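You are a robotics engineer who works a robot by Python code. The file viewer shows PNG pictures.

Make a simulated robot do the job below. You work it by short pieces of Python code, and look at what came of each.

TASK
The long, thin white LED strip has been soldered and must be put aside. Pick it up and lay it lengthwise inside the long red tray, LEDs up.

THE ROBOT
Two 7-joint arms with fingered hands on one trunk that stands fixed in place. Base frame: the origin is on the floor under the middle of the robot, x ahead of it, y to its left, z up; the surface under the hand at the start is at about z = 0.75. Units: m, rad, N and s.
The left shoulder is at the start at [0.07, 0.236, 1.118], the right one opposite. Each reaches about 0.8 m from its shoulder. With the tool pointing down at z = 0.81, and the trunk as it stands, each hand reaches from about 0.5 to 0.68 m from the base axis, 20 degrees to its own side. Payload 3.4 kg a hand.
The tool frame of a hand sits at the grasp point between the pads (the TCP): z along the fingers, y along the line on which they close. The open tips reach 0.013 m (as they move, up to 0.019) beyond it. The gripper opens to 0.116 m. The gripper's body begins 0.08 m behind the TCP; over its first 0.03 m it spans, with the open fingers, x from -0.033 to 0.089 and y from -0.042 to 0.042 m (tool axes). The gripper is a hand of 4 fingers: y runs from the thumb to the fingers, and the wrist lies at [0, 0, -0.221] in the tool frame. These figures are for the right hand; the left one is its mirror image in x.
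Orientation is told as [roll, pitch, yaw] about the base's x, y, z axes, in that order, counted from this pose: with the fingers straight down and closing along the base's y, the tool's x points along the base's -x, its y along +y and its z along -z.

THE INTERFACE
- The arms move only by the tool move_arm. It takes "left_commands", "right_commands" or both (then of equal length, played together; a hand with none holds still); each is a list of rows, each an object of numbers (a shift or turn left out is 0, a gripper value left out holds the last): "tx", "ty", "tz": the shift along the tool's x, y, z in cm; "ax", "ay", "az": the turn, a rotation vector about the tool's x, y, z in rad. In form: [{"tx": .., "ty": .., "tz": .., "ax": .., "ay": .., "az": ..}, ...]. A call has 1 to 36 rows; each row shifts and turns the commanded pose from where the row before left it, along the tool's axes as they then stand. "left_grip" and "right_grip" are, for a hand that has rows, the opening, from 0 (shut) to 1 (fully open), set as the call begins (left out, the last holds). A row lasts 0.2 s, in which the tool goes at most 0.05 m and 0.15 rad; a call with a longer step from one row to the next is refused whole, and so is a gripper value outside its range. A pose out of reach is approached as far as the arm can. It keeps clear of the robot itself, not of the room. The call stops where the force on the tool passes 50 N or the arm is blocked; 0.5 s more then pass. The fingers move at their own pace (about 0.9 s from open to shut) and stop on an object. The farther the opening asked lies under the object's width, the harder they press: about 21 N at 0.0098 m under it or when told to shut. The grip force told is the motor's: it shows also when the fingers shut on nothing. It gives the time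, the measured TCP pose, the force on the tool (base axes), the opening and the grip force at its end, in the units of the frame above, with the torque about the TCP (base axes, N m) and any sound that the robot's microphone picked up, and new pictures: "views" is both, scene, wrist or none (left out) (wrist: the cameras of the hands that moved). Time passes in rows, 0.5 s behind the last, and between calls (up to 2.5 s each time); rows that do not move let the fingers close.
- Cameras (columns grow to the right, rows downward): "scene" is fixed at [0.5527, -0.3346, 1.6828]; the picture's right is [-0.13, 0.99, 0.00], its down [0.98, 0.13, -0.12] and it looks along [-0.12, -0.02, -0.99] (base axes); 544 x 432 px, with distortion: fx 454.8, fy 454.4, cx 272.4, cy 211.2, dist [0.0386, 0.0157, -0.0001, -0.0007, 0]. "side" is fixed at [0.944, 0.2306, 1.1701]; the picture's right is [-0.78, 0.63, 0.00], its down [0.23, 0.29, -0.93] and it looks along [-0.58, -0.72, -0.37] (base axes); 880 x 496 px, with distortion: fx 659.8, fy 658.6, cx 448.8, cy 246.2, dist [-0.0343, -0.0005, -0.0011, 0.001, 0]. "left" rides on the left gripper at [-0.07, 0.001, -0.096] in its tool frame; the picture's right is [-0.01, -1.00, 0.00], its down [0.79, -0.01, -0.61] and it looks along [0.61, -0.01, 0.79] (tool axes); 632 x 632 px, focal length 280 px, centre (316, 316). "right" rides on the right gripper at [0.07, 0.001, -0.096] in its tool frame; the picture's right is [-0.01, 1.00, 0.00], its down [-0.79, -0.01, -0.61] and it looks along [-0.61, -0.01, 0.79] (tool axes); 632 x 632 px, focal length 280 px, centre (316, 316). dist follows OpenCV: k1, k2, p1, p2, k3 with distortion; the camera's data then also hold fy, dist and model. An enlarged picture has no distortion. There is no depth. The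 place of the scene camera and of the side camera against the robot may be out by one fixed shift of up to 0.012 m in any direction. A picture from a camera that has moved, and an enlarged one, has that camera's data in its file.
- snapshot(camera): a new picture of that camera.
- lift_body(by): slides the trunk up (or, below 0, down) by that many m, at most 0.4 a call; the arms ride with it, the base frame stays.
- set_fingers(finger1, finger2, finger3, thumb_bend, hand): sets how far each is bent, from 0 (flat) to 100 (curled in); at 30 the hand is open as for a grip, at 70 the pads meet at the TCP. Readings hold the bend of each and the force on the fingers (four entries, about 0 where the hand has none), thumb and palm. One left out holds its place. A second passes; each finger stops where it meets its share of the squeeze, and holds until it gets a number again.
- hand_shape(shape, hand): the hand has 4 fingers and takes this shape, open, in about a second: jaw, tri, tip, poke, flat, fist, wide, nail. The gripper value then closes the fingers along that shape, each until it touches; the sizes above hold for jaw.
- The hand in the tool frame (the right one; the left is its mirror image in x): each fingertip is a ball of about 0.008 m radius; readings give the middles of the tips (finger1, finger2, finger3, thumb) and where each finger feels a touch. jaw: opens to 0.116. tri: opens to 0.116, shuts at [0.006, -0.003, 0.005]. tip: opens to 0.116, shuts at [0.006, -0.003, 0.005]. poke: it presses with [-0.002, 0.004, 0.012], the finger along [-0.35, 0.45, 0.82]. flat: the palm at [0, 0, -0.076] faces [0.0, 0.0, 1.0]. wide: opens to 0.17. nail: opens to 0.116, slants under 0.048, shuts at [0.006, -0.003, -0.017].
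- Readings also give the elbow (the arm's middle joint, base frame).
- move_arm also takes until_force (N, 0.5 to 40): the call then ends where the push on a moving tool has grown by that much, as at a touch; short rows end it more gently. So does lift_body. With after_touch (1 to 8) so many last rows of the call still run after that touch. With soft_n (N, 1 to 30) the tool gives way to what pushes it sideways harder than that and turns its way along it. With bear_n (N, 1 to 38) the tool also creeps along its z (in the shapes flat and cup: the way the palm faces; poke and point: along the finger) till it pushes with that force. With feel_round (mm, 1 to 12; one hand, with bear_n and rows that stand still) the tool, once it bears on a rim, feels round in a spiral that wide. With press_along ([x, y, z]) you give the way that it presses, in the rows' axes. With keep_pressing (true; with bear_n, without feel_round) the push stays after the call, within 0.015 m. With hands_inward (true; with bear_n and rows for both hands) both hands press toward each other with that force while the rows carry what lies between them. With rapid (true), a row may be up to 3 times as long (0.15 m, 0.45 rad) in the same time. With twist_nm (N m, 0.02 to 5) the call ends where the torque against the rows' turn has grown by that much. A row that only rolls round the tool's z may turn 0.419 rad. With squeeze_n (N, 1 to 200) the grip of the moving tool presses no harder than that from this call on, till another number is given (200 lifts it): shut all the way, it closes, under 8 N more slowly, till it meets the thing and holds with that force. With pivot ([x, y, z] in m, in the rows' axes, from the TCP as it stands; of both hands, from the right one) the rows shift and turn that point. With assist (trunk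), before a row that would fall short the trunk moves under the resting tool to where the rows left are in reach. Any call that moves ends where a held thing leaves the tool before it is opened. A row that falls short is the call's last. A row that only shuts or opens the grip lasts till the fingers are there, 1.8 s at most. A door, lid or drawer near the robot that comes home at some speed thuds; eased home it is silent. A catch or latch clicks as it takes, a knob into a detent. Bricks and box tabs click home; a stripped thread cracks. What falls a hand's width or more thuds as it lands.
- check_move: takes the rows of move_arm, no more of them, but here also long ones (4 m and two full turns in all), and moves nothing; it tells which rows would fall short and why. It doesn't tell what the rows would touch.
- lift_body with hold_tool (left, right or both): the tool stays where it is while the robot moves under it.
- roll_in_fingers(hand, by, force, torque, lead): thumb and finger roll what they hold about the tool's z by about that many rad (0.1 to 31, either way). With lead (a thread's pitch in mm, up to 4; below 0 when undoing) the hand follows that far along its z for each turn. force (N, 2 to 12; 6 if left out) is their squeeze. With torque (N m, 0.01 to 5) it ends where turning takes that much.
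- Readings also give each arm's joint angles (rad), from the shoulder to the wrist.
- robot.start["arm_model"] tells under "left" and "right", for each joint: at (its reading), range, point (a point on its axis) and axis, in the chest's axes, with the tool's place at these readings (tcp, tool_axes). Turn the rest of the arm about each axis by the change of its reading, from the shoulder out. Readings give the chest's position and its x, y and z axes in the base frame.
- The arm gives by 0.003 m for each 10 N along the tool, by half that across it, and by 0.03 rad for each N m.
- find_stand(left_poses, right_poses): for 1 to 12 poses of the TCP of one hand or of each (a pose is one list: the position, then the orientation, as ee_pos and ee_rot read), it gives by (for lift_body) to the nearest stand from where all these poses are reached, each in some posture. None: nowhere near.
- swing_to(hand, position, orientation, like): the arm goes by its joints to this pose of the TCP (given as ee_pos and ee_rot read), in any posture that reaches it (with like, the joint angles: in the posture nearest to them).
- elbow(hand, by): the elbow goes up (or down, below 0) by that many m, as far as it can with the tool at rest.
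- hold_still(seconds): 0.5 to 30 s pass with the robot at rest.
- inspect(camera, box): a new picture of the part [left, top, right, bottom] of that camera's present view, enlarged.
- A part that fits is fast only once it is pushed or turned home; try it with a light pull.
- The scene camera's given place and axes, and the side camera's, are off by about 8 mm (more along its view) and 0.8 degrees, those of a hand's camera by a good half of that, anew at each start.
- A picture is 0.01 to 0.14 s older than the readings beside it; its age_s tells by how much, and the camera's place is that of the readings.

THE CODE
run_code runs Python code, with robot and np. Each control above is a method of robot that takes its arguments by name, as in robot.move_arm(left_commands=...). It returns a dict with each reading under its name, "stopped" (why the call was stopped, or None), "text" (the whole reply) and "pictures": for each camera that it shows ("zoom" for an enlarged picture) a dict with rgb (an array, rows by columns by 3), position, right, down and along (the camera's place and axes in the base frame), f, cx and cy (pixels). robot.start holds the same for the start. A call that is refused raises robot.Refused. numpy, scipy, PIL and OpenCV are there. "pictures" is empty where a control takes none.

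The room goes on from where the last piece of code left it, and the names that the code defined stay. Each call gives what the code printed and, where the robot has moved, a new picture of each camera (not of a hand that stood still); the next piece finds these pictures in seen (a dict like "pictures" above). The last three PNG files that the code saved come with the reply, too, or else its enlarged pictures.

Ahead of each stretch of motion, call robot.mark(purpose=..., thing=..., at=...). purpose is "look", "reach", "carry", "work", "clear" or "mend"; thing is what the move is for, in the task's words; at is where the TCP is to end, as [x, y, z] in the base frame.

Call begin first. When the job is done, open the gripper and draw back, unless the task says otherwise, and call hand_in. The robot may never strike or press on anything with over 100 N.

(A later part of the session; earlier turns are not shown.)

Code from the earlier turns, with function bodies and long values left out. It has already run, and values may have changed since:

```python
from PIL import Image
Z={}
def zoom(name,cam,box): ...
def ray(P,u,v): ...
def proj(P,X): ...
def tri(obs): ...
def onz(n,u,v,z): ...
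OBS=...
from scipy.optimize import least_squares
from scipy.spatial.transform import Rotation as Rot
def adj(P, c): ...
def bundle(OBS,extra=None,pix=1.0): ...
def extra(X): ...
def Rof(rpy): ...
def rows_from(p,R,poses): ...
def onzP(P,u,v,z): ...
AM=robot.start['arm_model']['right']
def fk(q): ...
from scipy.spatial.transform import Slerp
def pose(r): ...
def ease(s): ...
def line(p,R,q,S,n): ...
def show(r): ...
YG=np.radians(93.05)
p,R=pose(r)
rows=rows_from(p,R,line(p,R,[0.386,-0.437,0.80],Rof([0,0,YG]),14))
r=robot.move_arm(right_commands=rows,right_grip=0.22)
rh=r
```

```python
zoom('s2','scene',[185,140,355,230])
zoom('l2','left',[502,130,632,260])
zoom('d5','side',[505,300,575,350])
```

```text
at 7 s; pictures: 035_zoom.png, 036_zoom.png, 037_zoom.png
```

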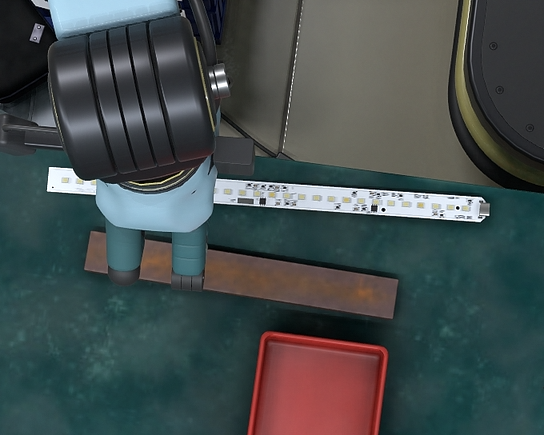

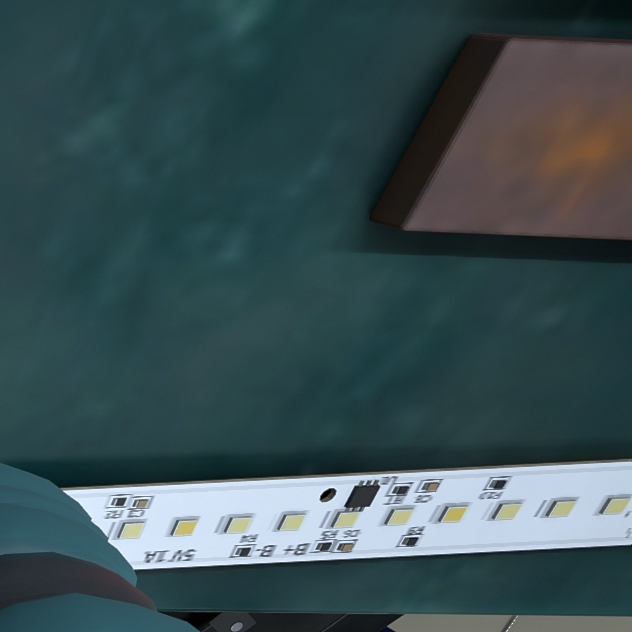

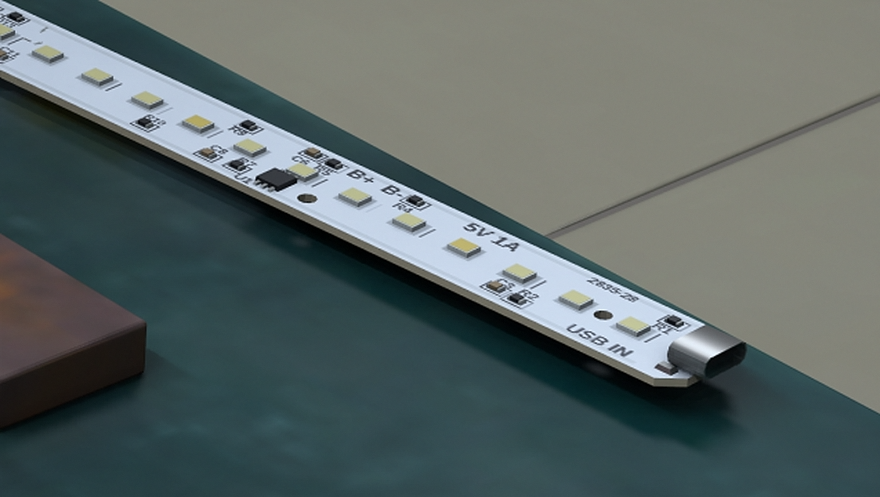

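```python
OBS2=dict(OBS)
OBS2.update({
'A2':{'r3':(314,556.5),'s2':(457.5,207.5),'d5':(603,315)},
'B2':{'r3':(297,459),'s2':(383.5,209.5),'d5':(307,198.5),'l2':(328,494.5)},
'C2':{'r2':(291,586),'d4':(290.5,289)},
'D2':{'r2':(252.5,89.5),'s2':(53,187),'d4':(204,254.5)},
'c12':{'r2':(364,45),'s2':(49.5,167.5),'d4':(219,245.5)},
'c22':{'r2':(228.5,49.5),'s2':(47.5,191.5),'d4':(195,254)},
})
OBS2['bar1']=dict(OBS['bar1'],r2=(66,367))
OBS2['bar3']=dict(OBS['bar3'],r3=(127,499),l2=(403,229))
OBS2['bar4']=dict(OBS['bar4'],l2=(509,39))
def extra2(X):
    e=extra(X)
    e+=[(np.linalg.norm(X['c12']-X['c22'])-0.016)/0.0003]
    e+=[(X[a][2]-X[a+'2'][2])/0.0005 for a in ('A','B','C','D','c1','c2')]
    return e
C,X,s,sd=bundle(OBS2,extra2,pix=1.5)
print(s.cost)
for c in C: print(c,C[c].round(4))
for i,k in enumerate(X): print(k,X[k].round(4),sd[24+3*i:27+3*i].round(4))
p,R=pose(rh)
for P in (Z['r3'],adj(Z['r3'],C['r'])):
    for t in rh['right_fingertips']:
        w=p+R@t
        print(proj(P,w).round(1), round(P['f']*0.008/((w-P['position'])@P['along']),1), w.round(4))
```

```text
16.828368878135496
r [-0.0012 -0.0006  0.0042  0.0018 -0.0032  0.0089]
l [0.0006 0.0089 0.0043 0.0026 0.0014 0.0058]
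s [-0.0055 -0.001  -0.001   0.0004 -0.0085  0.0032]
d [ 0.0061 -0.0062 -0.006   0.0015 -0.0022 -0.0092]
A [ 0.3801 -0.329   0.7623] [0.0008 0.0008 0.0022]
B [ 0.387  -0.3761  0.7617] [0.0007 0.0008 0.0022]
C [ 0.3903 -0.5297  0.7597] [0.0007 0.0008 0.0023]
D [ 0.3986 -0.5896  0.7589] [0.0008 0.0009 0.0023]
c1 [ 0.3857 -0.5936  0.7589] [0.0009 0.0009 0.0023]
c2 [ 0.4015 -0.5928  0.7589] [0.0009 0.0009 0.0023]
bar1 [ 0.4141 -0.4885  0.7647] [0.0007 0.0007 0.0022]
bar2 [ 0.4397 -0.4889  0.7648] [0.0008 0.0009 0.0022]
bar3 [ 0.4207 -0.2893  0.7646] [0.0008 0.0009 0.0022]
bar4 [ 0.4461 -0.2898  0.7646] [0.0008 0.0009 0.0022]
t1 [ 0.4674 -0.3694  0.7868] [0.0016 0.0016 0.0025]
t2 [ 0.4675 -0.2931  0.7868] [0.0016 0.0016 0.0025]
t3 [ 0.791  -0.2932  0.7868] [0.0022 0.0023 0.0025]
t4 [ 0.791  -0.3696  0.7868] [0.0022 0.0023 0.0025]
screw [ 0.5363 -0.2333  0.7585] [0.0019 0.0018 0.0028]
A2 [ 0.3698 -0.2571  0.7624] [0.0009 0.0009 0.0022]
B2 [ 0.377  -0.304   0.7618] [0.0008 0.0008 0.0022]
C2 [ 0.3809 -0.4577  0.7597] [0.0007 0.0008 0.0023]
D2 [ 0.3894 -0.5173  0.759 ] [0.0007 0.0007 0.0023]
c12 [ 0.3764 -0.5216  0.7589] [0.0008 0.0007 0.0023]
c22 [ 0.3924 -0.5207  0.7589] [0.0007 0.0007 0.0023]
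[466.4  70.8] 76.2 [ 0.3667 -0.4561  0.817 ]
[427.9 314.8] 61.1 [ 0.3652 -0.4183  0.8171]
[111.2 320.3] 60.8 [ 0.4067 -0.4156  0.8169]
[65.2 74.8] 75.9 [ 0.4089 -0.4538  0.8167]
[489.7  73.1] 79.9 [ 0.3667 -0.4561  0.817 ]
[447.8 326.3] 63.5 [ 0.3652 -0.4183  0.8171]
[119.  334.6] 63.0 [ 0.4067 -0.4156  0.8169]
[69.6 81.1] 79.4 [ 0.4089 -0.4538  0.8167]
at 7 s; pictures: none, as the robot has not moved
```

```python
import cv2
def overlay(name,P,pts,rad=0.008):
    im=np.ascontiguousarray(P['rgb']).copy()
    for w in pts:
        u=proj(P,w);rr=P['f']*rad/((w-P['position'])@P['along'])
        cv2.circle(im,(int(round(u[0])),int(round(u[1]))),int(round(rr)),(255,255,0),1);cv2.circle(im,(int(round(u[0])),int(round(u[1]))),1,(255,0,0),-1)
    Image.fromarray(im).save(name)
tips=[p+R@t for t in rh['right_fingertips']]
zoom('d6','side',[405,205,515,270])
zoom('r4','right',[0,200,330,530])
overlay('o1.png',adj(Z['d6'],C['d']),tips)
overlay('o2.png',adj(Z['r4'],C['r']),tips)
```

```text
at 7 s; pictures: o1.png, o2.png
```

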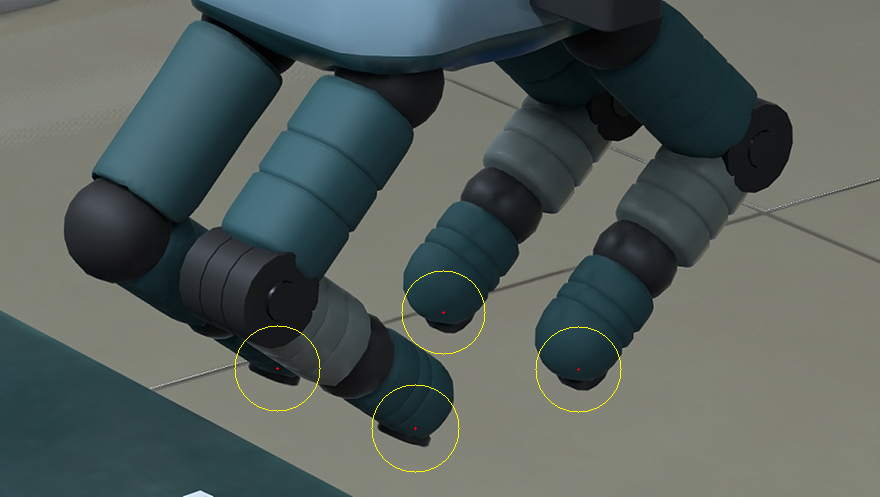

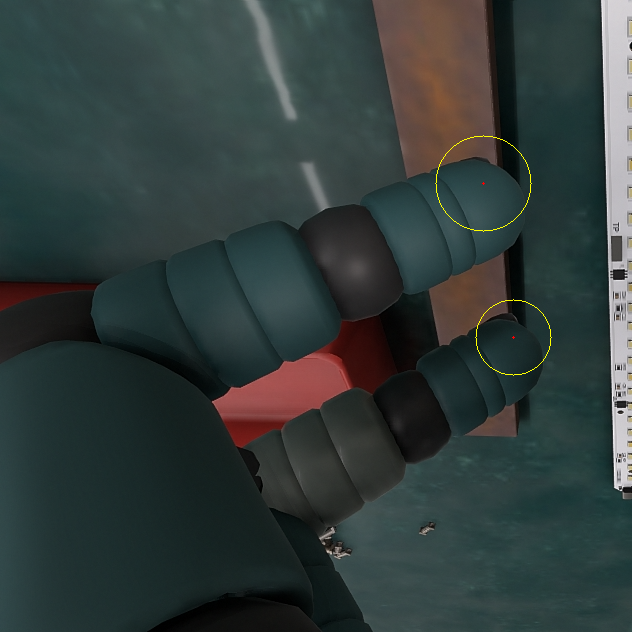

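```python
OBS3=dict(OBS2)
OBS3.update({'t_f1':{'r3':(489,115),'d6':(443,285)},'t_f2':{'r3':(449,368),'d6':(577,343)},'t_f3':{'r3':(106,370),'d6':(414,402)}})
def extra3(X):
    e=extra2(X)
    for k,w in zip(['t_f1','t_f2','t_f3'],tips): e+=list((X[k]-w)/0.0008)
    return e
C3,X3,s,sd=bundle(OBS3,extra3,pix=1.5)
print(s.cost)
for c in C3: print(c,C3[c].round(4))
for i,k in enumerate(X3): print(k,X3[k].round(4),sd[24+3*i:27+3*i].round(4))
def on_tool_plane(P,u,v,xt,p,R):
    o,d=ray(P,u,v);o=R.T@(o-p);d=R.T@d
    return o+d*(xt-o[0])/d[0]
P=adj(Z['d6'],C3['d'])
for nm,uv,xt in [('thumb PIP',(117,229),0.019),('f3 PIP hub',(286,301),-0.029),('f3 DIP',(363,357),-0.019),('f3 tip',(414,402),-0.019),('f3 nail end',(428,443),-0.019),('f3 nail start',(381,428),-0.019),('f2 PIP hub',(768,151),-0.029),('f2 DIP',(636,258),-0.019),('f2 tip',(577,343),-0.019),('f1 DIP',(502,205),0.019),('f1 tip',(443,285),0.019),('f3 MCP',(402,85),-0.019)]:
    print(nm,on_tool_plane(P,*uv,xt,p,R).round(4))
print('mm per px',1000*((tips[2]-P['position'])@P['along'])/P['f'])
```

```text
21.24768200761214
r [-0.0002 -0.0044  0.0079  0.0011 -0.0059  0.0072]
l [-0.      0.0063  0.008   0.0028  0.0015  0.0061]
s [-0.0061 -0.001   0.0027  0.0002 -0.0081  0.0029]
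d [ 0.0063 -0.0025 -0.0051  0.0006 -0.0024 -0.0091]
A [ 0.3797 -0.3292  0.7569] [0.0006 0.0006 0.0007]
B [ 0.3866 -0.3764  0.7563] [0.0005 0.0006 0.0007]
C [ 0.39   -0.5302  0.7542] [0.0006 0.0007 0.0008]
D [ 0.3983 -0.5902  0.7535] [0.0007 0.0008 0.0009]
c1 [ 0.3854 -0.5942  0.7534] [0.0007 0.0008 0.0009]
c2 [ 0.4012 -0.5934  0.7535] [0.0007 0.0008 0.0009]
bar1 [ 0.4137 -0.489   0.7593] [0.0005 0.0005 0.0007]
bar2 [ 0.4394 -0.4893  0.7594] [0.0007 0.0008 0.0008]
bar3 [ 0.4203 -0.2895  0.7593] [0.0006 0.0007 0.0007]
bar4 [ 0.4458 -0.2899  0.7592] [0.0006 0.0007 0.0008]
t1 [ 0.467  -0.3696  0.7815] [0.0015 0.0015 0.0014]
t2 [ 0.467  -0.2934  0.7815] [0.0016 0.0015 0.0014]
t3 [ 0.7911 -0.2934  0.7815] [0.0021 0.0023 0.0014]
t4 [ 0.7912 -0.3699  0.7814] [0.0021 0.0023 0.0014]
screw [ 0.5359 -0.2336  0.753 ] [0.0018 0.0017 0.002 ]
A2 [ 0.3692 -0.2571  0.7571] [0.0007 0.0008 0.0007]
B2 [ 0.3765 -0.3042  0.7564] [0.0006 0.0006 0.0007]
C2 [ 0.3804 -0.4582  0.7542] [0.0005 0.0005 0.0009]
D2 [ 0.3889 -0.518   0.7535] [0.0005 0.0005 0.001 ]
c12 [ 0.3759 -0.5222  0.7534] [0.0005 0.0005 0.001 ]
c22 [ 0.3919 -0.5213  0.7534] [0.0005 0.0005 0.001 ]
t_f1 [ 0.367  -0.4558  0.8174] [0.0005 0.0006 0.0006]
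t_f2 [ 0.3652 -0.4182  0.8174] [0.0005 0.0006 0.0006]
t_f3 [ 0.4069 -0.4156  0.8169] [0.0005 0.0006 0.0006]
thumb PIP [ 0.019  -0.0581 -0.0489]
f3 PIP hub [-0.029  -0.0591 -0.0496]
f3 DIP [-0.019  -0.0324 -0.0288]
f3 tip [-0.019  -0.0201 -0.0166]
f3 nail end [-0.019  -0.0166 -0.0075]
f3 nail start [-0.019  -0.0281 -0.0137]
f2 PIP hub [-0.029   0.06   -0.0488]
f2 DIP [-0.019   0.0358 -0.0305]
f2 tip [-0.019   0.0208 -0.0172]
f1 DIP [ 0.019   0.0367 -0.0301]
f1 tip [ 0.019   0.0214 -0.0174]
f3 MCP [-0.019  -0.0234 -0.0784]
mm per px 0.18181155251704628
at 7 s; pictures: none, as the robot has not moved
```

```python
C,X=C3,X3
YG=np.radians(93.18)
G=np.array([0.3753,-0.3675,0.755])
robot.mark(purpose='reach',thing='white LED strip',at=[0.3753,-0.3675,0.744])
p,R=pose(rh);S=Rof([0,0,YG]);sl=Slerp([0,1],Rot.from_matrix([R,S]))
poses=[]
n=7
for i in range(1,n+1):
    s=i/n;a=1-(1-s)**2;b=ease(s)
    q=p+(G-p)*np.array([a,a,b]);poses.append((q,sl(a).as_matrix()))
r=robot.move_arm(right_commands=rows_from(p,R,poses))
show(r);rh=r
```

```text
time_s: 8.3
right_ee_pos: [0.3745, -0.3663, 0.7541]
right_ee_rot: [0.0, 0.003, 1.63]
right_contact_force: [-0.4, 0.3, 0.7]
right_ft_torque: [0.01, 0.01, 0.03]
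right_gripper_width: 0.0257
right_grip_force: 0.1
right_shape: nail
right_bend: [65.0, 65.0, 65.0, 48.0]
right_finger forces: [0.0, 0.1, 0.0, 0.0, 0.0, 0.0]
right_fingertips: [[0.0188, 0.0213, -0.017], [-0.019, 0.021, -0.0169], [-0.0197, -0.0206, -0.0169], [0.0186, -0.0209, -0.0169]]
right_joint angles: [-0.325, 1.733, 0.126, 2.133, -1.553, 1.319, 0.538]
right_elbow: [0.1123, -0.5046, 1.0531]
right joints allow a turn about the tool's z of: [2.443, -3.491]
trunk travel left (down, up): [-0.525, 0.415]
chest position: [0.0026, -0.0021, 1.0161]
chest axes: [[1.0, 0.0, -0.0024], [0.0, 1.0, 0.0018], [0.0024, -0.0018, 1.0]]
at 8 s; pictures: scene, right, side
```

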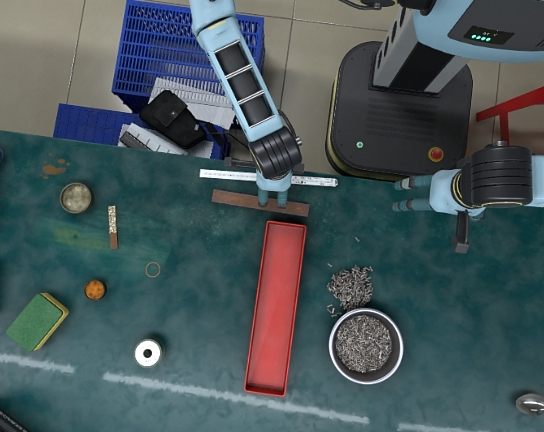

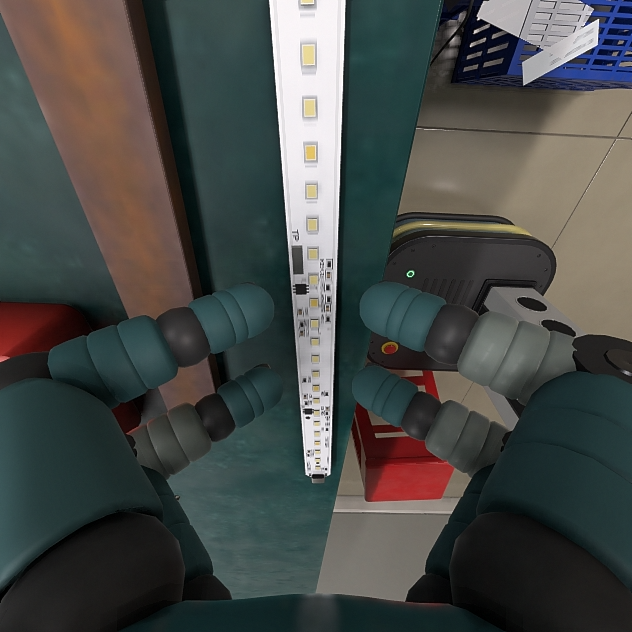

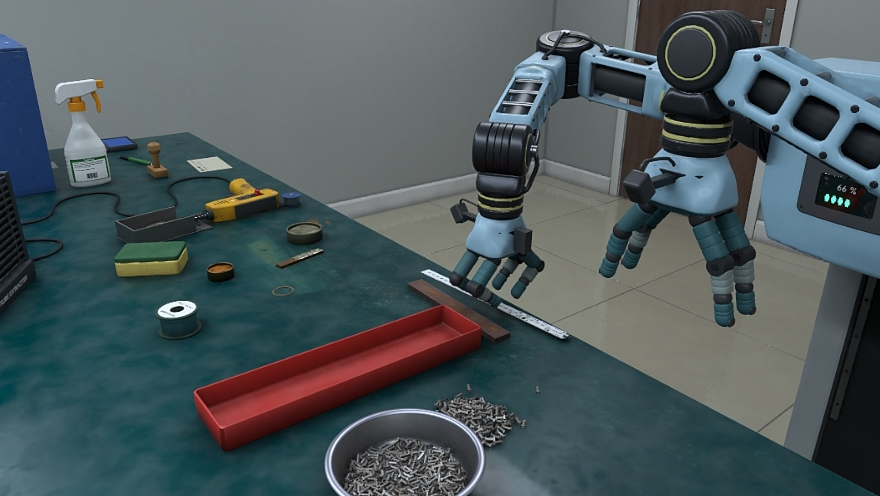

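```python
p,R=pose(rh)
P=adj(seen['right'],C['r'])
for uv in [(270,0),(346,0),(294,320),(336,320),(304.5,470),(329.5,470)]:
    w=onzP(P,*uv,0.7555);print(uv,w.round(4),(R.T@(w-p)).round(4))
S=Rof([0,0,YG])
poses=[(np.array([0.3753,-0.3672,z]),S) for z in (0.750,0.7465,0.7445,0.743,0.7415,0.740,0.7385)]
r=robot.move_arm(right_commands=rows_from(p,R,poses),until_force=3)
show(r);rh=r
zoom('r5','right',[230,250,410,430]);zoom('d7','side',[450,255,550,325]);
```

```text
(270, 0) [ 0.3874 -0.4515  0.7555] [ 0.0859 -0.0078 -0.0011]
(346, 0) [ 0.3718 -0.4522  0.7555] [ 0.0856  0.0078 -0.0011]
(294, 320) [ 0.383  -0.3684  0.7555] [ 0.0026 -0.0084 -0.0014]
(336, 320) [ 0.3669 -0.369   0.7555] [ 0.0023  0.0078 -0.0014]
(304.5, 470) [ 0.377  -0.2446  0.7555] [-0.1213 -0.0097 -0.0018]
(329.5, 470) [ 0.3607 -0.2453  0.7555] [-0.1216  0.0066 -0.0018]
time_s: 10.4
right_ee_pos: [0.3741, -0.3676, 0.743]
right_ee_rot: [0.0, 0.003, 1.63]
right_contact_force: [0.3, 0.3, 0.8]
right_ft_torque: [-0.02, -0.02, -0.01]
right_gripper_width: 0.0255
right_grip_force: 0.1
right_shape: nail
right_bend: [65.0, 65.0, 65.0, 48.0]
right_finger forces: [0.0, 0.2, 0.2, 0.0, 0.0, 0.0]
right_fingertips: [[0.0188, 0.0213, -0.017], [-0.019, 0.021, -0.0169], [-0.0197, -0.0206, -0.0169], [0.0186, -0.0209, -0.0169]]
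right_joint angles: [-0.389, 1.758, 0.14, 2.121, -1.559, 1.264, 0.539]
right_elbow: [0.1181, -0.5047, 1.0542]
right joints allow a turn about the tool's z of: [2.443, -3.491]
trunk travel left (down, up): [-0.523, 0.417]
chest position: [0.0026, -0.0021, 1.016]
chest axes: [[1.0, 0.0, -0.0023], [0.0, 1.0, 0.0018], [0.0023, -0.0018, 1.0]]
stopped in row 7 (right hand): the force on the tool changed by as much as was asked; the commanded pose now lies on the row's line, as far along as the tool got
at 10 s; pictures: scene, right, side, 043_zoom.png, 044_zoom.png
```

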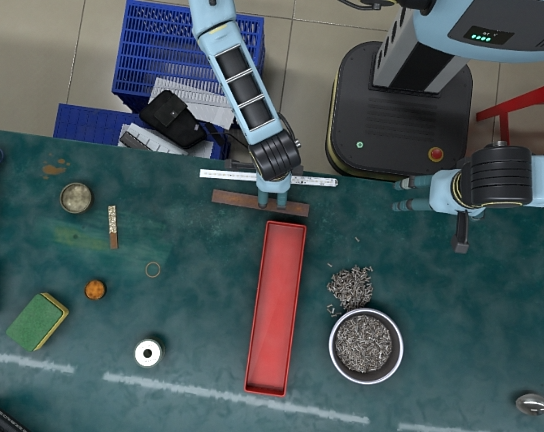

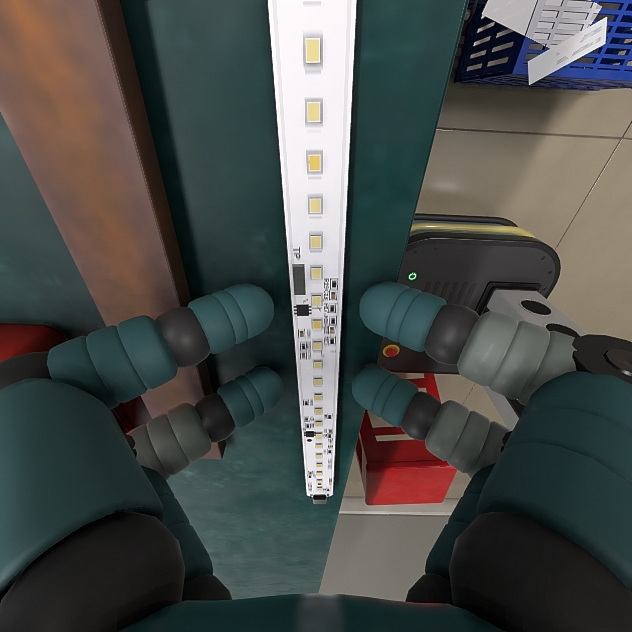

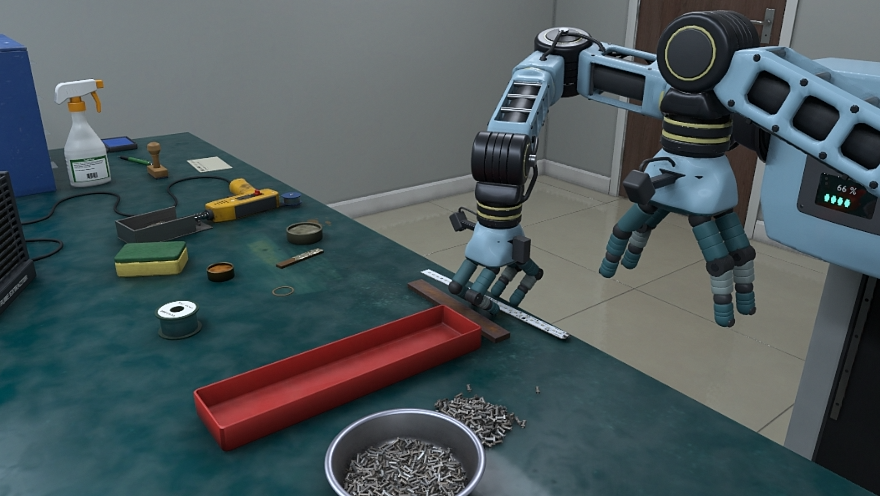

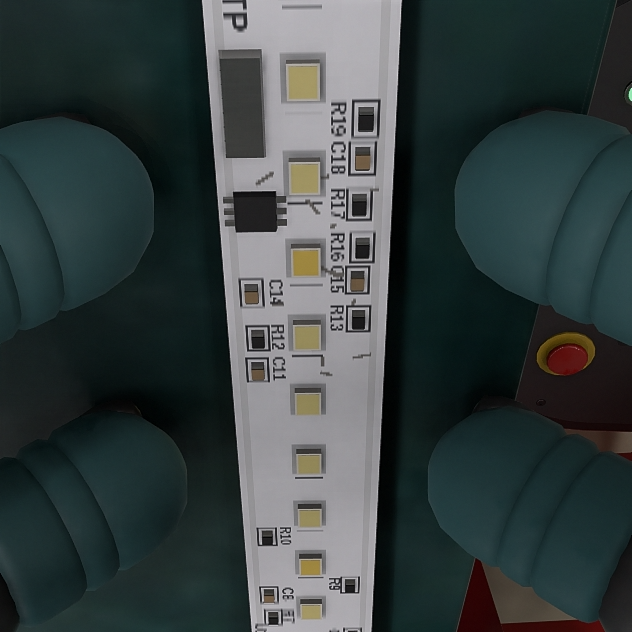

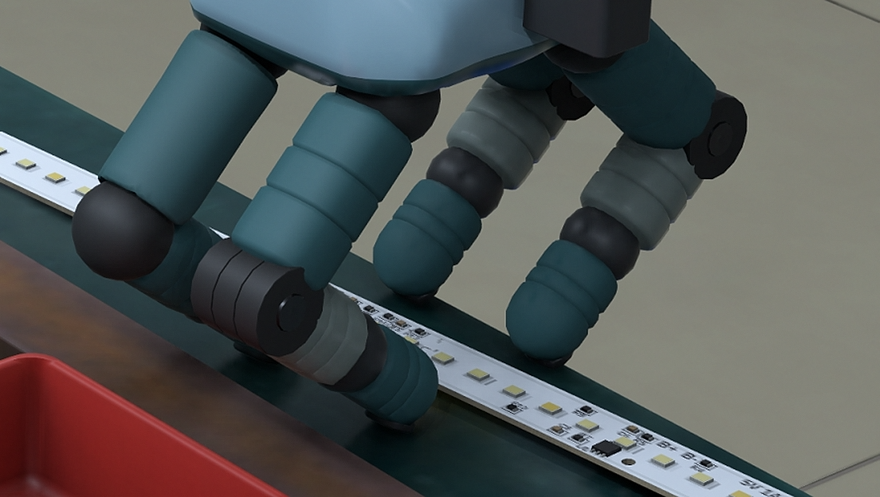

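```python
r=robot.move_arm(right_commands=[{'tz':0}],right_grip=0,squeeze_n=5,bear_n=3)
show(r);rh=r
zoom('r6','right',[230,250,410,430]);zoom('d8','side',[450,255,550,325]);
```

```text
time_s: 11.6
right_ee_pos: [0.3739, -0.3677, 0.7434]
right_ee_rot: [0.001, 0.002, 1.624]
right_contact_force: [1.3, -0.6, 3.8]
right_ft_torque: [0.05, 0.01, 0.08]
right_gripper_width: 0.009
right_grip_force: 4.9
right_shape: nail
right_bend: [74.0, 73.0, 74.0, 48.0]
right_finger forces: [1.3, 3.4, 2.7, 0.1, 3.0, 0.0]
right_fingertips: [[0.0188, 0.0111, -0.0194], [-0.0188, 0.0106, -0.0191], [-0.0186, -0.0108, -0.0192], [0.0182, -0.0108, -0.0197]]
right_touch: [[0.0152, 0.0081, -0.011], [-0.0189, 0.0083, -0.0124], [-0.0182, -0.0076, -0.0122], [0.0195, -0.0079, -0.0111]]
right_joint angles: [-0.384, 1.754, 0.136, 2.121, -1.56, 1.267, 0.545]
right_elbow: [0.1148, -0.504, 1.0565]
right joints allow a turn about the tool's z of: [2.443, -3.491]
trunk travel left (down, up): [-0.523, 0.417]
chest position: [0.0024, -0.0018, 1.0161]
chest axes: [[1.0, 0.0, -0.0021], [0.0, 1.0, 0.0014], [0.0021, -0.0014, 1.0]]
at 12 s; pictures: scene, right, side, 047_zoom.png, 048_zoom.png
```

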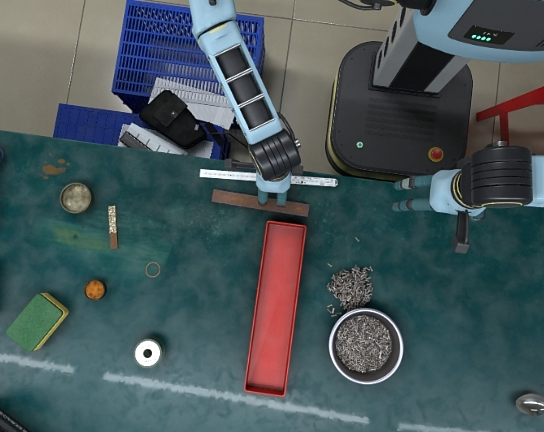

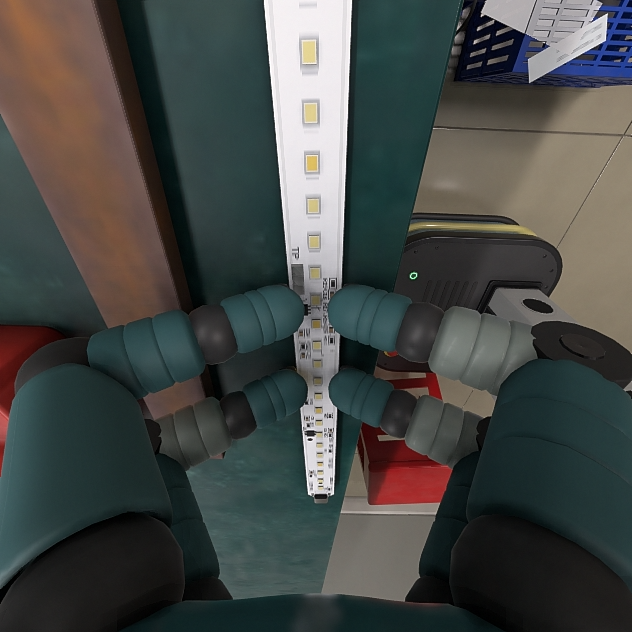

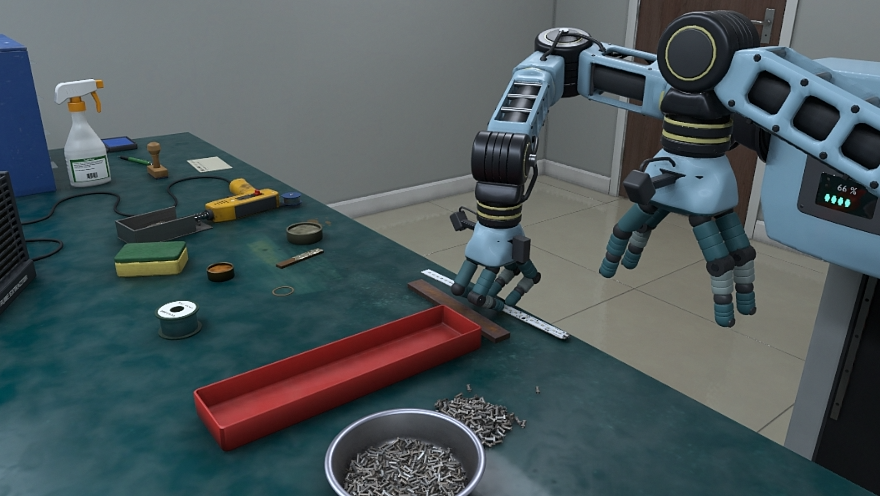

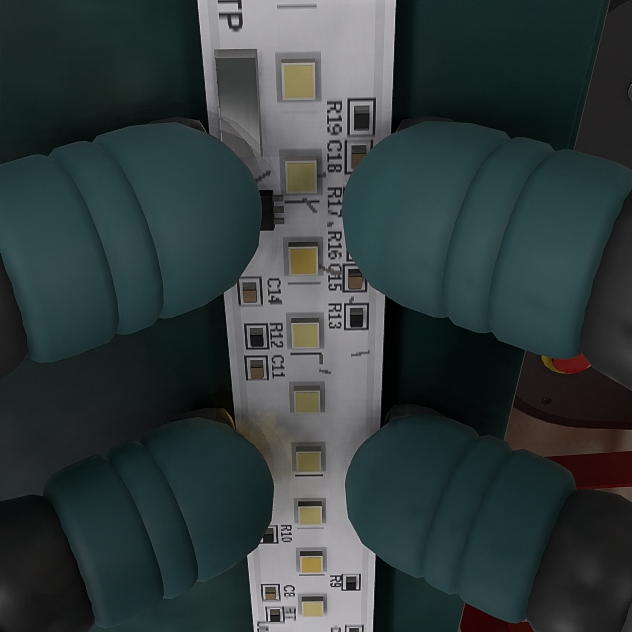

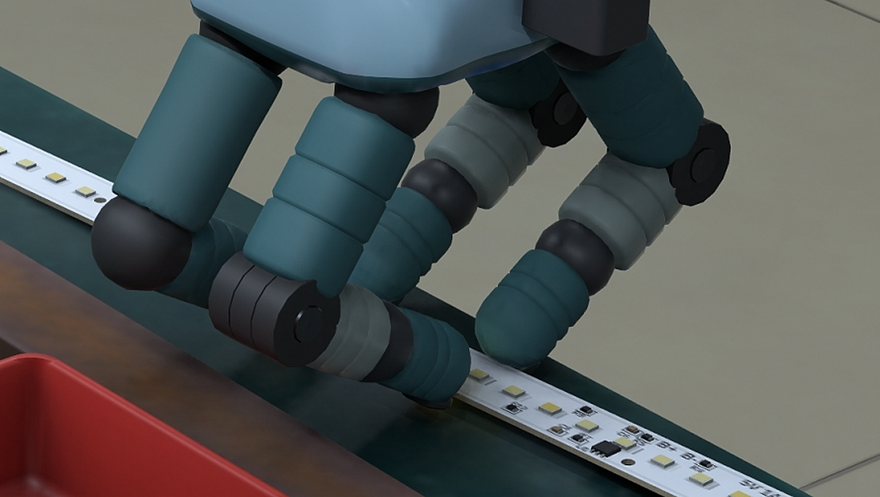

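```python
robot.mark(purpose='carry',thing='white LED strip',at=[0.62,-0.331,0.757])
r=robot.move_arm(right_commands=[{'tz':-0.8}]*5)
show(r);rh=r
zoom('r7','right',[230,250,410,430]);zoom('d9','side',[410,220,590,340]);zoom('d10','side',[450,235,550,305]);
```

```text
time_s: 13.1
right_ee_pos: [0.3746, -0.3668, 0.7802]
right_ee_rot: [0.001, 0.001, 1.624]
right_contact_force: [-0.4, 0.4, 0.4]
right_ft_torque: [-0.02, -0.04, 0.0]
right_gripper_width: 0.0076
right_grip_force: 4.9
right_shape: nail
right_bend: [74.0, 74.0, 74.0, 48.0]
right_finger forces: [1.5, 1.3, 1.1, 0.0, 1.7, 0.0]
right_fingertips: [[0.0188, 0.0111, -0.0194], [-0.0188, 0.0106, -0.0191], [-0.0186, -0.0108, -0.0192], [0.0189, -0.0102, -0.0186]]
right_touch: [[0.0179, 0.0079, -0.0093], [-0.0179, 0.0075, -0.0108], [-0.0186, -0.0082, -0.0108], [0.0192, -0.0076, -0.0095]]
right_joint angles: [-0.208, 1.707, 0.108, 2.138, -1.517, 1.414, 0.532]
right_elbow: [0.1077, -0.5082, 1.0495]
right joints allow a turn about the tool's z of: [2.443, -3.491]
trunk travel left (down, up): [-0.523, 0.417]
chest position: [0.0026, -0.0021, 1.0161]
chest axes: [[1.0, 0.0, -0.0024], [0.0, 1.0, 0.0018], [0.0024, -0.0018, 1.0]]
at 13 s; pictures: scene, right, side, 051_zoom.png, 052_zoom.png, 053_zoom.png
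```

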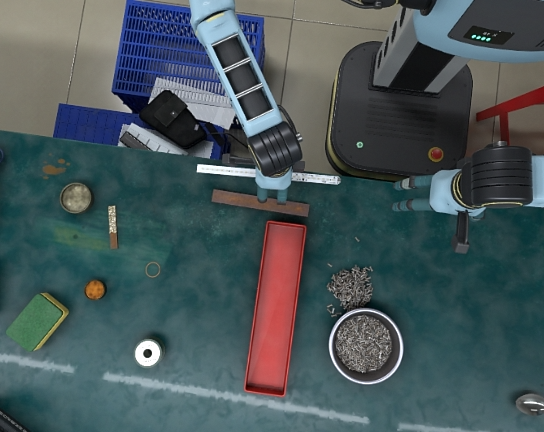

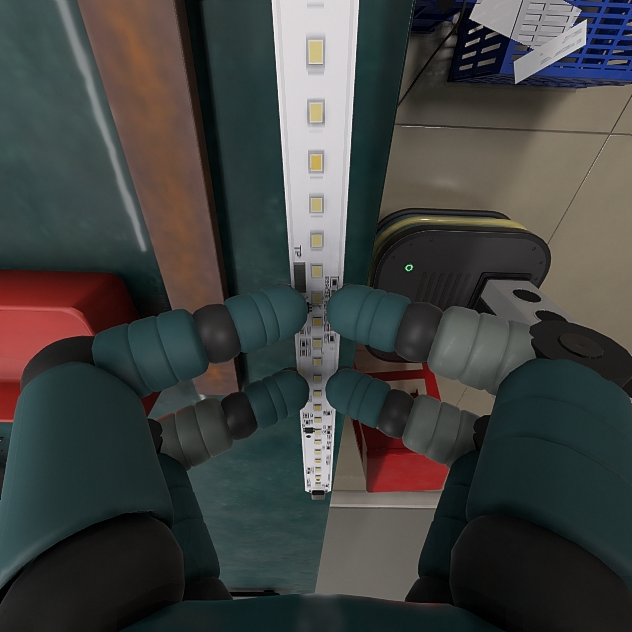

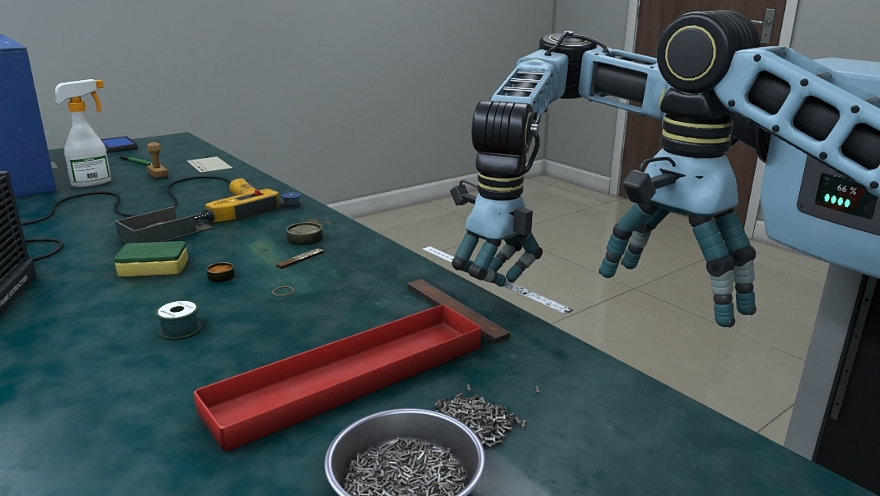

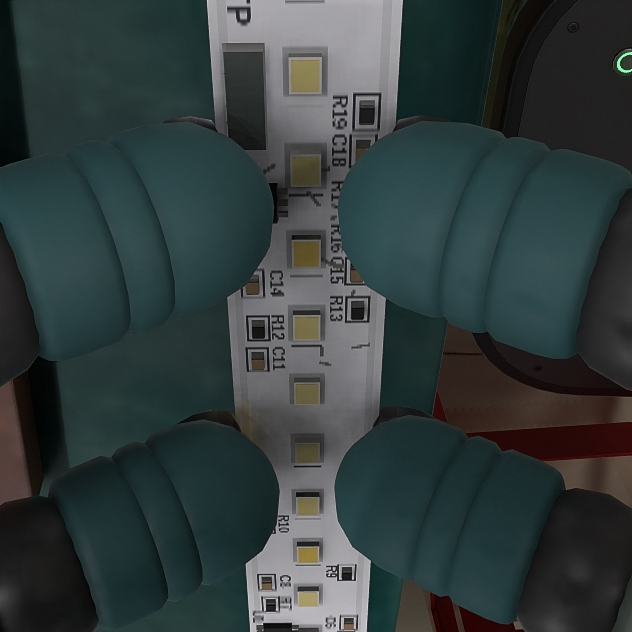

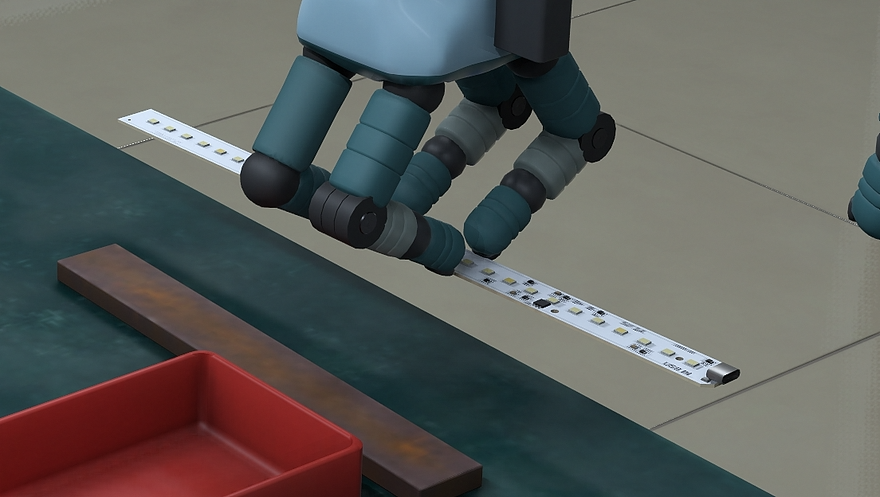

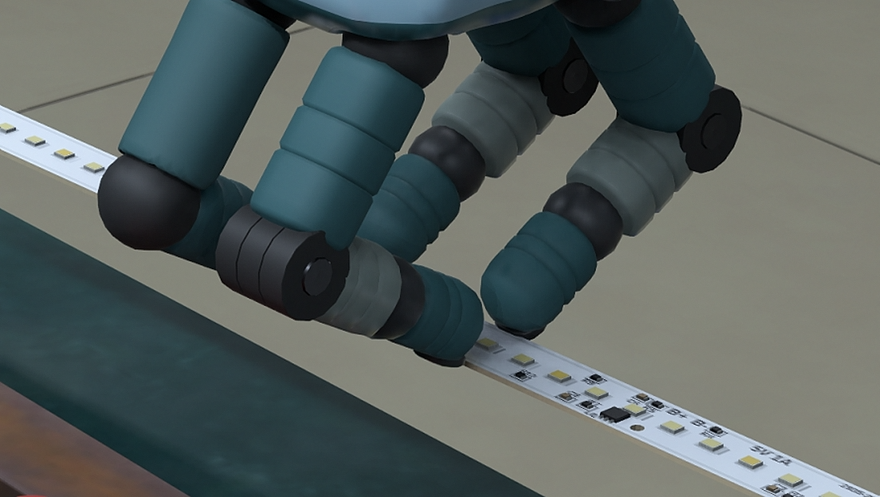

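```python
p,R=pose(rh)
P=adj(Z['d10'],C['d'])
for nm,uv,xt in [('thumb PIP',(148,199),0.019),('f3 PIP hub',(318,273),-0.029),('f2 PIP hub',(713,131),-0.029),('f2 DIP',(586,220),-0.019),('f2 tip',(523,288),-0.019),('f3 nail end',(462,362),-0.019)]:
    print(nm,on_tool_plane(P,*uv,xt,p,R).round(4))
H=np.array([0.618,-0.3316,0.795]);S=Rof([0,0,np.pi]);sl=Slerp([0,1],Rot.from_matrix([R,S]))
n=20;poses=[]
for i in range(1,n+1):
    s=i/n;a=ease(s)
    q=p+(H-p)*a
    q[2]=p[2]+(H[2]-p[2])*s+0.032*np.sin(np.pi*s**0.7)
    poses.append((q,sl(a).as_matrix()))
print(np.array([q for q,_ in poses]).round(3))
rows=rows_from(p,R,poses)
c=robot.check_move(right_commands=rows)['text'];print(c)
if c.startswith('every row'):
    r=robot.move_arm(right_commands=rows)
    show(r);rh=r
```

```text
thumb PIP [ 0.019  -0.0541 -0.0458]
f3 PIP hub [-0.029  -0.0564 -0.0479]
f2 PIP hub [-0.029   0.0504 -0.0466]
f2 DIP [-0.019   0.0262 -0.0313]
f2 tip [-0.019   0.0091 -0.0219]
f3 nail end [-0.019  -0.0071 -0.0112]
[[ 0.376 -0.367  0.793]
 [ 0.381 -0.366  0.8  ]
 [ 0.389 -0.365  0.806]
 [ 0.4   -0.363  0.81 ]
 [ 0.413 -0.361  0.814]
 [ 0.427 -0.359  0.816]
 [ 0.443 -0.357  0.817]
 [ 0.46  -0.354  0.818]
 [ 0.478 -0.352  0.818]
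 [ 0.496 -0.349  0.818]
 [ 0.514 -0.347  0.816]
 [ 0.532 -0.344  0.815]
 [ 0.549 -0.342  0.813]
 [ 0.565 -0.339  0.811]
 [ 0.58  -0.337  0.809]
 [ 0.593 -0.335  0.806]
 [ 0.603 -0.334  0.803]
 [ 0.611 -0.333  0.801]
 [ 0.616 -0.332  0.798]
 [ 0.618 -0.332  0.795]]
right hand would fall short: row 17, 18, 19 (row 17: joint 1, 2 at its end (1 is at the shoulder); short by 0.007 m and 0.035 rad; another posture of the arm reaches the last pose; with assist the robot looks for a place from which the rows are in reach)
right fingertips at the last pose, as now bent (base frame): [[0.637, -0.343, 0.816], [0.599, -0.343, 0.816], [0.599, -0.321, 0.816], [0.637, -0.322, 0.815]]
at 13 s; pictures: scene, side
```

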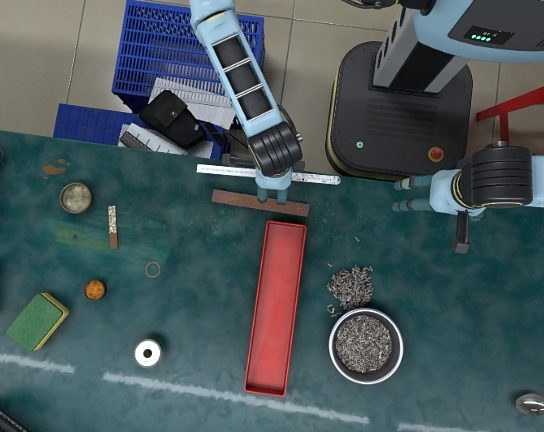

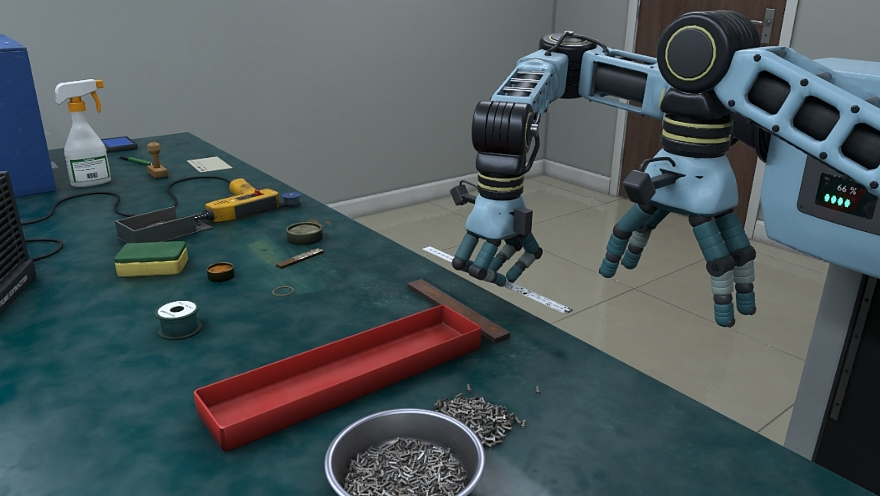

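```python
def arc(p,R,H,S,n=20,h=0.032,bow=0.0):
    sl=Slerp([0,1],Rot.from_matrix([R,S]));poses=[]
    for i in range(1,n+1):
        s=i/n;a=ease(s)
        q=p+(np.array(H)-p)*a
        q[1]+=bow*np.sin(np.pi*a)
        q[2]=p[2]+(H[2]-p[2])*s+h*np.sin(np.pi*s**0.7)
        poses.append((q,sl(a).as_matrix()))
    return poses
for nm,H,rpy in [('y0',[0.634,-0.3316,0.80],[0,-0.06,0]),('y180',[0.615,-0.3316,0.80],[0,0,np.pi])]:
  for h,bow in [(0.03,0),(0.06,0),(0.03,-0.04),(0.06,-0.06),(0.1,0)]:
    S=Rof(rpy)
    poses=arc(p,R,H,S,20,h,bow)+[(np.array([H[0],H[1],z]),S) for z in (0.78,0.765,0.752)]
    print(nm,h,bow,robot.check_move(right_commands=rows_from(p,R,poses))['text'].split('\n')[0])
```

```text
y0 0.03 0 right hand would fall short: row 17, 18, 19, 21, 22, 23 (row 17: joint 1, 2 at its end (1 is at the shoulder); short by 0.008 m and 0.035 rad; another posture of the arm reaches the last pose; with assist the robot looks for a place from which the rows are in reach)
y0 0.06 0 right hand would fall short: row 17, 18, 19, 21, 23 (row 17: joint 1, 2 at its end (1 is at the shoulder); short by 0.007 m and 0.035 rad; another posture of the arm reaches the last pose; with assist the robot looks for a place from which the rows are in reach)
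y0 0.03 -0.04 right hand would fall short: row 17, 18, 19, 21, 22, 23 (row 17: joint 1, 2 at its end (1 is at the shoulder); short by 0.008 m and 0.035 rad; another posture of the arm reaches the last pose; with assist the robot looks for a place from which the rows are in reach)
y0 0.06 -0.06 right hand would fall short: row 17, 18, 19, 21, 23 (row 17: joint 1, 2 at its end (1 is at the shoulder); short by 0.007 m and 0.035 rad; another posture of the arm reaches the last pose; with assist the robot looks for a place from which the rows are in reach)
y0 0.1 0 right hand would fall short: row 17, 18, 19, 21, 23 (row 17: joint 1, 2 at its end (1 is at the shoulder); short by 0.006 m and 0.017 rad; another posture of the arm reaches the last pose; with assist the robot looks for a place from which the rows are in reach)
y180 0.03 0 right hand would fall short: row 17, 18, 19, 21, 22, 23 (row 17: joint 1, 2 at its end (1 is at the shoulder); short by 0.004 m and 0.017 rad; another posture of the arm reaches the last pose; with assist the robot looks for a place from which the rows are in reach)
y180 0.06 0 right hand would fall short: row 18, 19, 21, 22 (row 18: joint 1, 2 at its end (1 is at the shoulder); short by 0.011 m and 0.052 rad; another posture of the arm reaches the last pose; with assist the robot looks for a place from which the rows are in reach)
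y180 0.03 -0.04 right hand would fall short: row 18, 19, 21, 22, 23 (row 18: joint 1, 2 at its end (1 is at the shoulder); short by 0.012 m and 0.052 rad; another posture of the arm reaches the last pose; with assist the robot looks for a place from which the rows are in reach)
y180 0.06 -0.06 right hand would fall short: row 18, 19, 21, 23 (row 18: joint 1, 2 at its end (1 is at the shoulder); short by 0.013 m and 0.052 rad; another posture of the arm reaches the last pose; with assist the robot looks for a place from which the rows are in reach)
y180 0.1 0 right hand would fall short: row 18, 19, 21, 23 (row 18: joint 1, 2 at its end (1 is at the shoulder); short by 0.011 m and 0.035 rad; another posture of the arm reaches the last pose; with assist the robot looks for a place from which the rows are in reach)
at 13 s; pictures: scene, side
```

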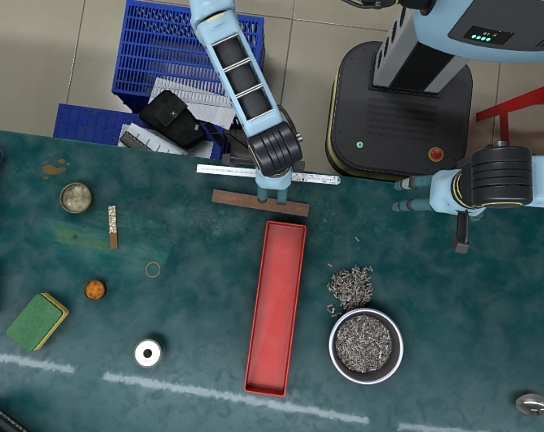

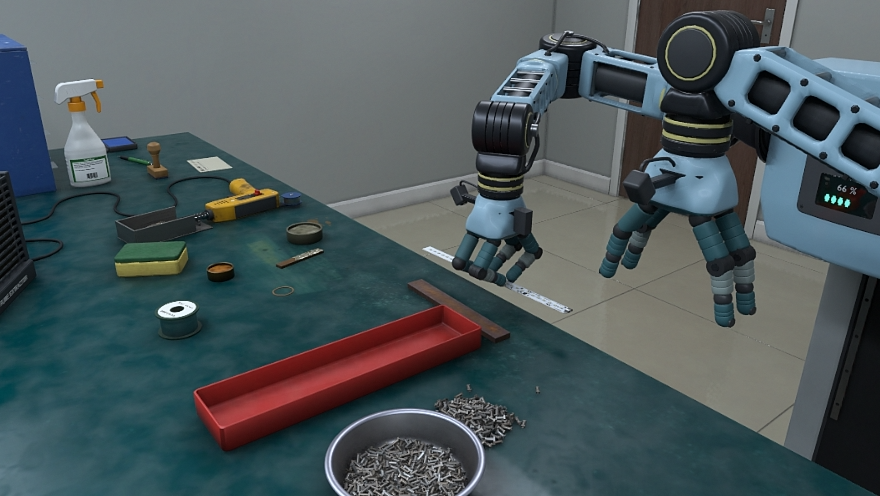

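```python
ch=np.array(rh['chest position']);CA=np.array(rh['chest axes']).T
RG=np.array(AM['range'])
def fkb(q):
    t,M,pts=fk(q);return ch+CA@t,CA@M,ch+CA@pts[3]
def err(q,pt,Rt):
    t,M,e=fkb(q);return np.r_[t-pt,Rot.from_matrix(M@Rt.T).as_rotvec()*0.3]
q0=np.array(rh['right_joint angles'])
pt,Rt,e0=fkb(q0);print(pt,e0)
def track(q,poses):
    out=[]
    for pt_,Rt_ in poses:
        for it in range(30):
            e=err(q,pt_,Rt_)
            J=np.array([(err(q+1e-5*np.eye(7)[i],pt_,Rt_)-e)/1e-5 for i in range(7)]).T
            dq=-J.T@np.linalg.solve(J@J.T+1e-4*np.eye(6),e)
            q=np.clip(q+np.clip(dq,-0.05,0.05),RG[:,0],RG[:,1])
        out.append((q.copy(),np.linalg.norm(err(q,pt_,Rt_))))
    return out
q=q0.copy()
for dz in (0,-0.02,-0.04,-0.06,-0.08,-0.10,-0.12,-0.14):
    s_=least_squares(lambda x:np.r_[err(x,pt,Rt),fkb(x)[2][2]-e0[2]-dz],q);q=s_.x
    print(dz,q.round(2),fkb(q)[2].round(3))
    for H,rpy in [([0.634,-0.3316,0.80],[0,-0.06,0])]:
        S=Rof(rpy)
        o=track(q,arc(p,R,H,S,20)+[(np.array([H[0],H[1],0.752]),S)])
        print('    ->',o[-1][0].round(2),round(max(e for _,e in o),4),'max step',np.abs(np.diff([x for x,_ in o],axis=0)).max().round(2),fkb(o[-1][0])[2].round(3))
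```

```text
[ 0.37277648 -0.36586831  0.78249576] [ 0.10621138 -0.50650812  1.04969046]
0 [-0.21  1.71  0.11  2.14 -1.52  1.41  0.53] [ 0.106 -0.507  1.05 ]
    -> [-1.15  2.57  0.63  0.82 -0.78  1.14  1.66] 0.1132 max step 0.12 [ 0.297 -0.371  1.092]
-0.02 [-0.37  1.63  0.3   2.14 -1.56  1.48  0.53] [ 0.105 -0.508  1.03 ]
    -> [-1.15  2.57  0.63  0.82 -0.78  1.14  1.66] 0.1132 max step 0.12 [ 0.297 -0.371  1.092]
-0.04 [ 0.71  1.54 -0.75  2.14 -1.61  1.56  0.53] [ 0.104 -0.509  1.01 ]
    -> [ 1.25  0.47 -0.86  0.72 -2.19  1.63  1.68] 0.0 max step 0.1 [ 0.317 -0.34   0.953]
-0.06 [ 0.17  1.47 -0.17  2.14 -1.66  1.63  0.53] [ 0.103 -0.508  0.99 ]
    -> [ 1.19  0.41 -0.64  0.72 -2.4   1.68  1.63] 0.0001 max step 0.1 [ 0.318 -0.329  0.941]
-0.08 [ 0.1   1.39 -0.07  2.14 -1.7   1.7   0.52] [ 0.104 -0.505  0.97 ]
    -> [ 1.19  0.41 -0.64  0.72 -2.4   1.68  1.63] 0.0001 max step 0.1 [ 0.318 -0.329  0.941]
-0.1 [ 0.09  1.32 -0.02  2.14 -1.75  1.77  0.51] [ 0.105 -0.501  0.95 ]
    -> [ 1.19  0.41 -0.64  0.72 -2.4   1.68  1.63] 0.0001 max step 0.1 [ 0.318 -0.329  0.941]
-0.12 [ 0.09  1.24  0.02  2.14 -1.81  1.84  0.49] [ 0.106 -0.494  0.93 ]
    -> [ 1.19  0.41 -0.64  0.72 -2.4   1.68  1.63] 0.0001 max step 0.1 [ 0.318 -0.329  0.941]
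-0.14 [ 0.1   1.15  0.05  2.14 -1.86  1.91  0.47] [ 0.109 -0.486  0.91 ]
    -> [ 1.19  0.41 -0.64  0.72 -2.4   1.68  1.63] 0.0001 max step 0.1 [ 0.318 -0.329  0.941]
at 13 s; pictures: none, as the robot has not moved
```

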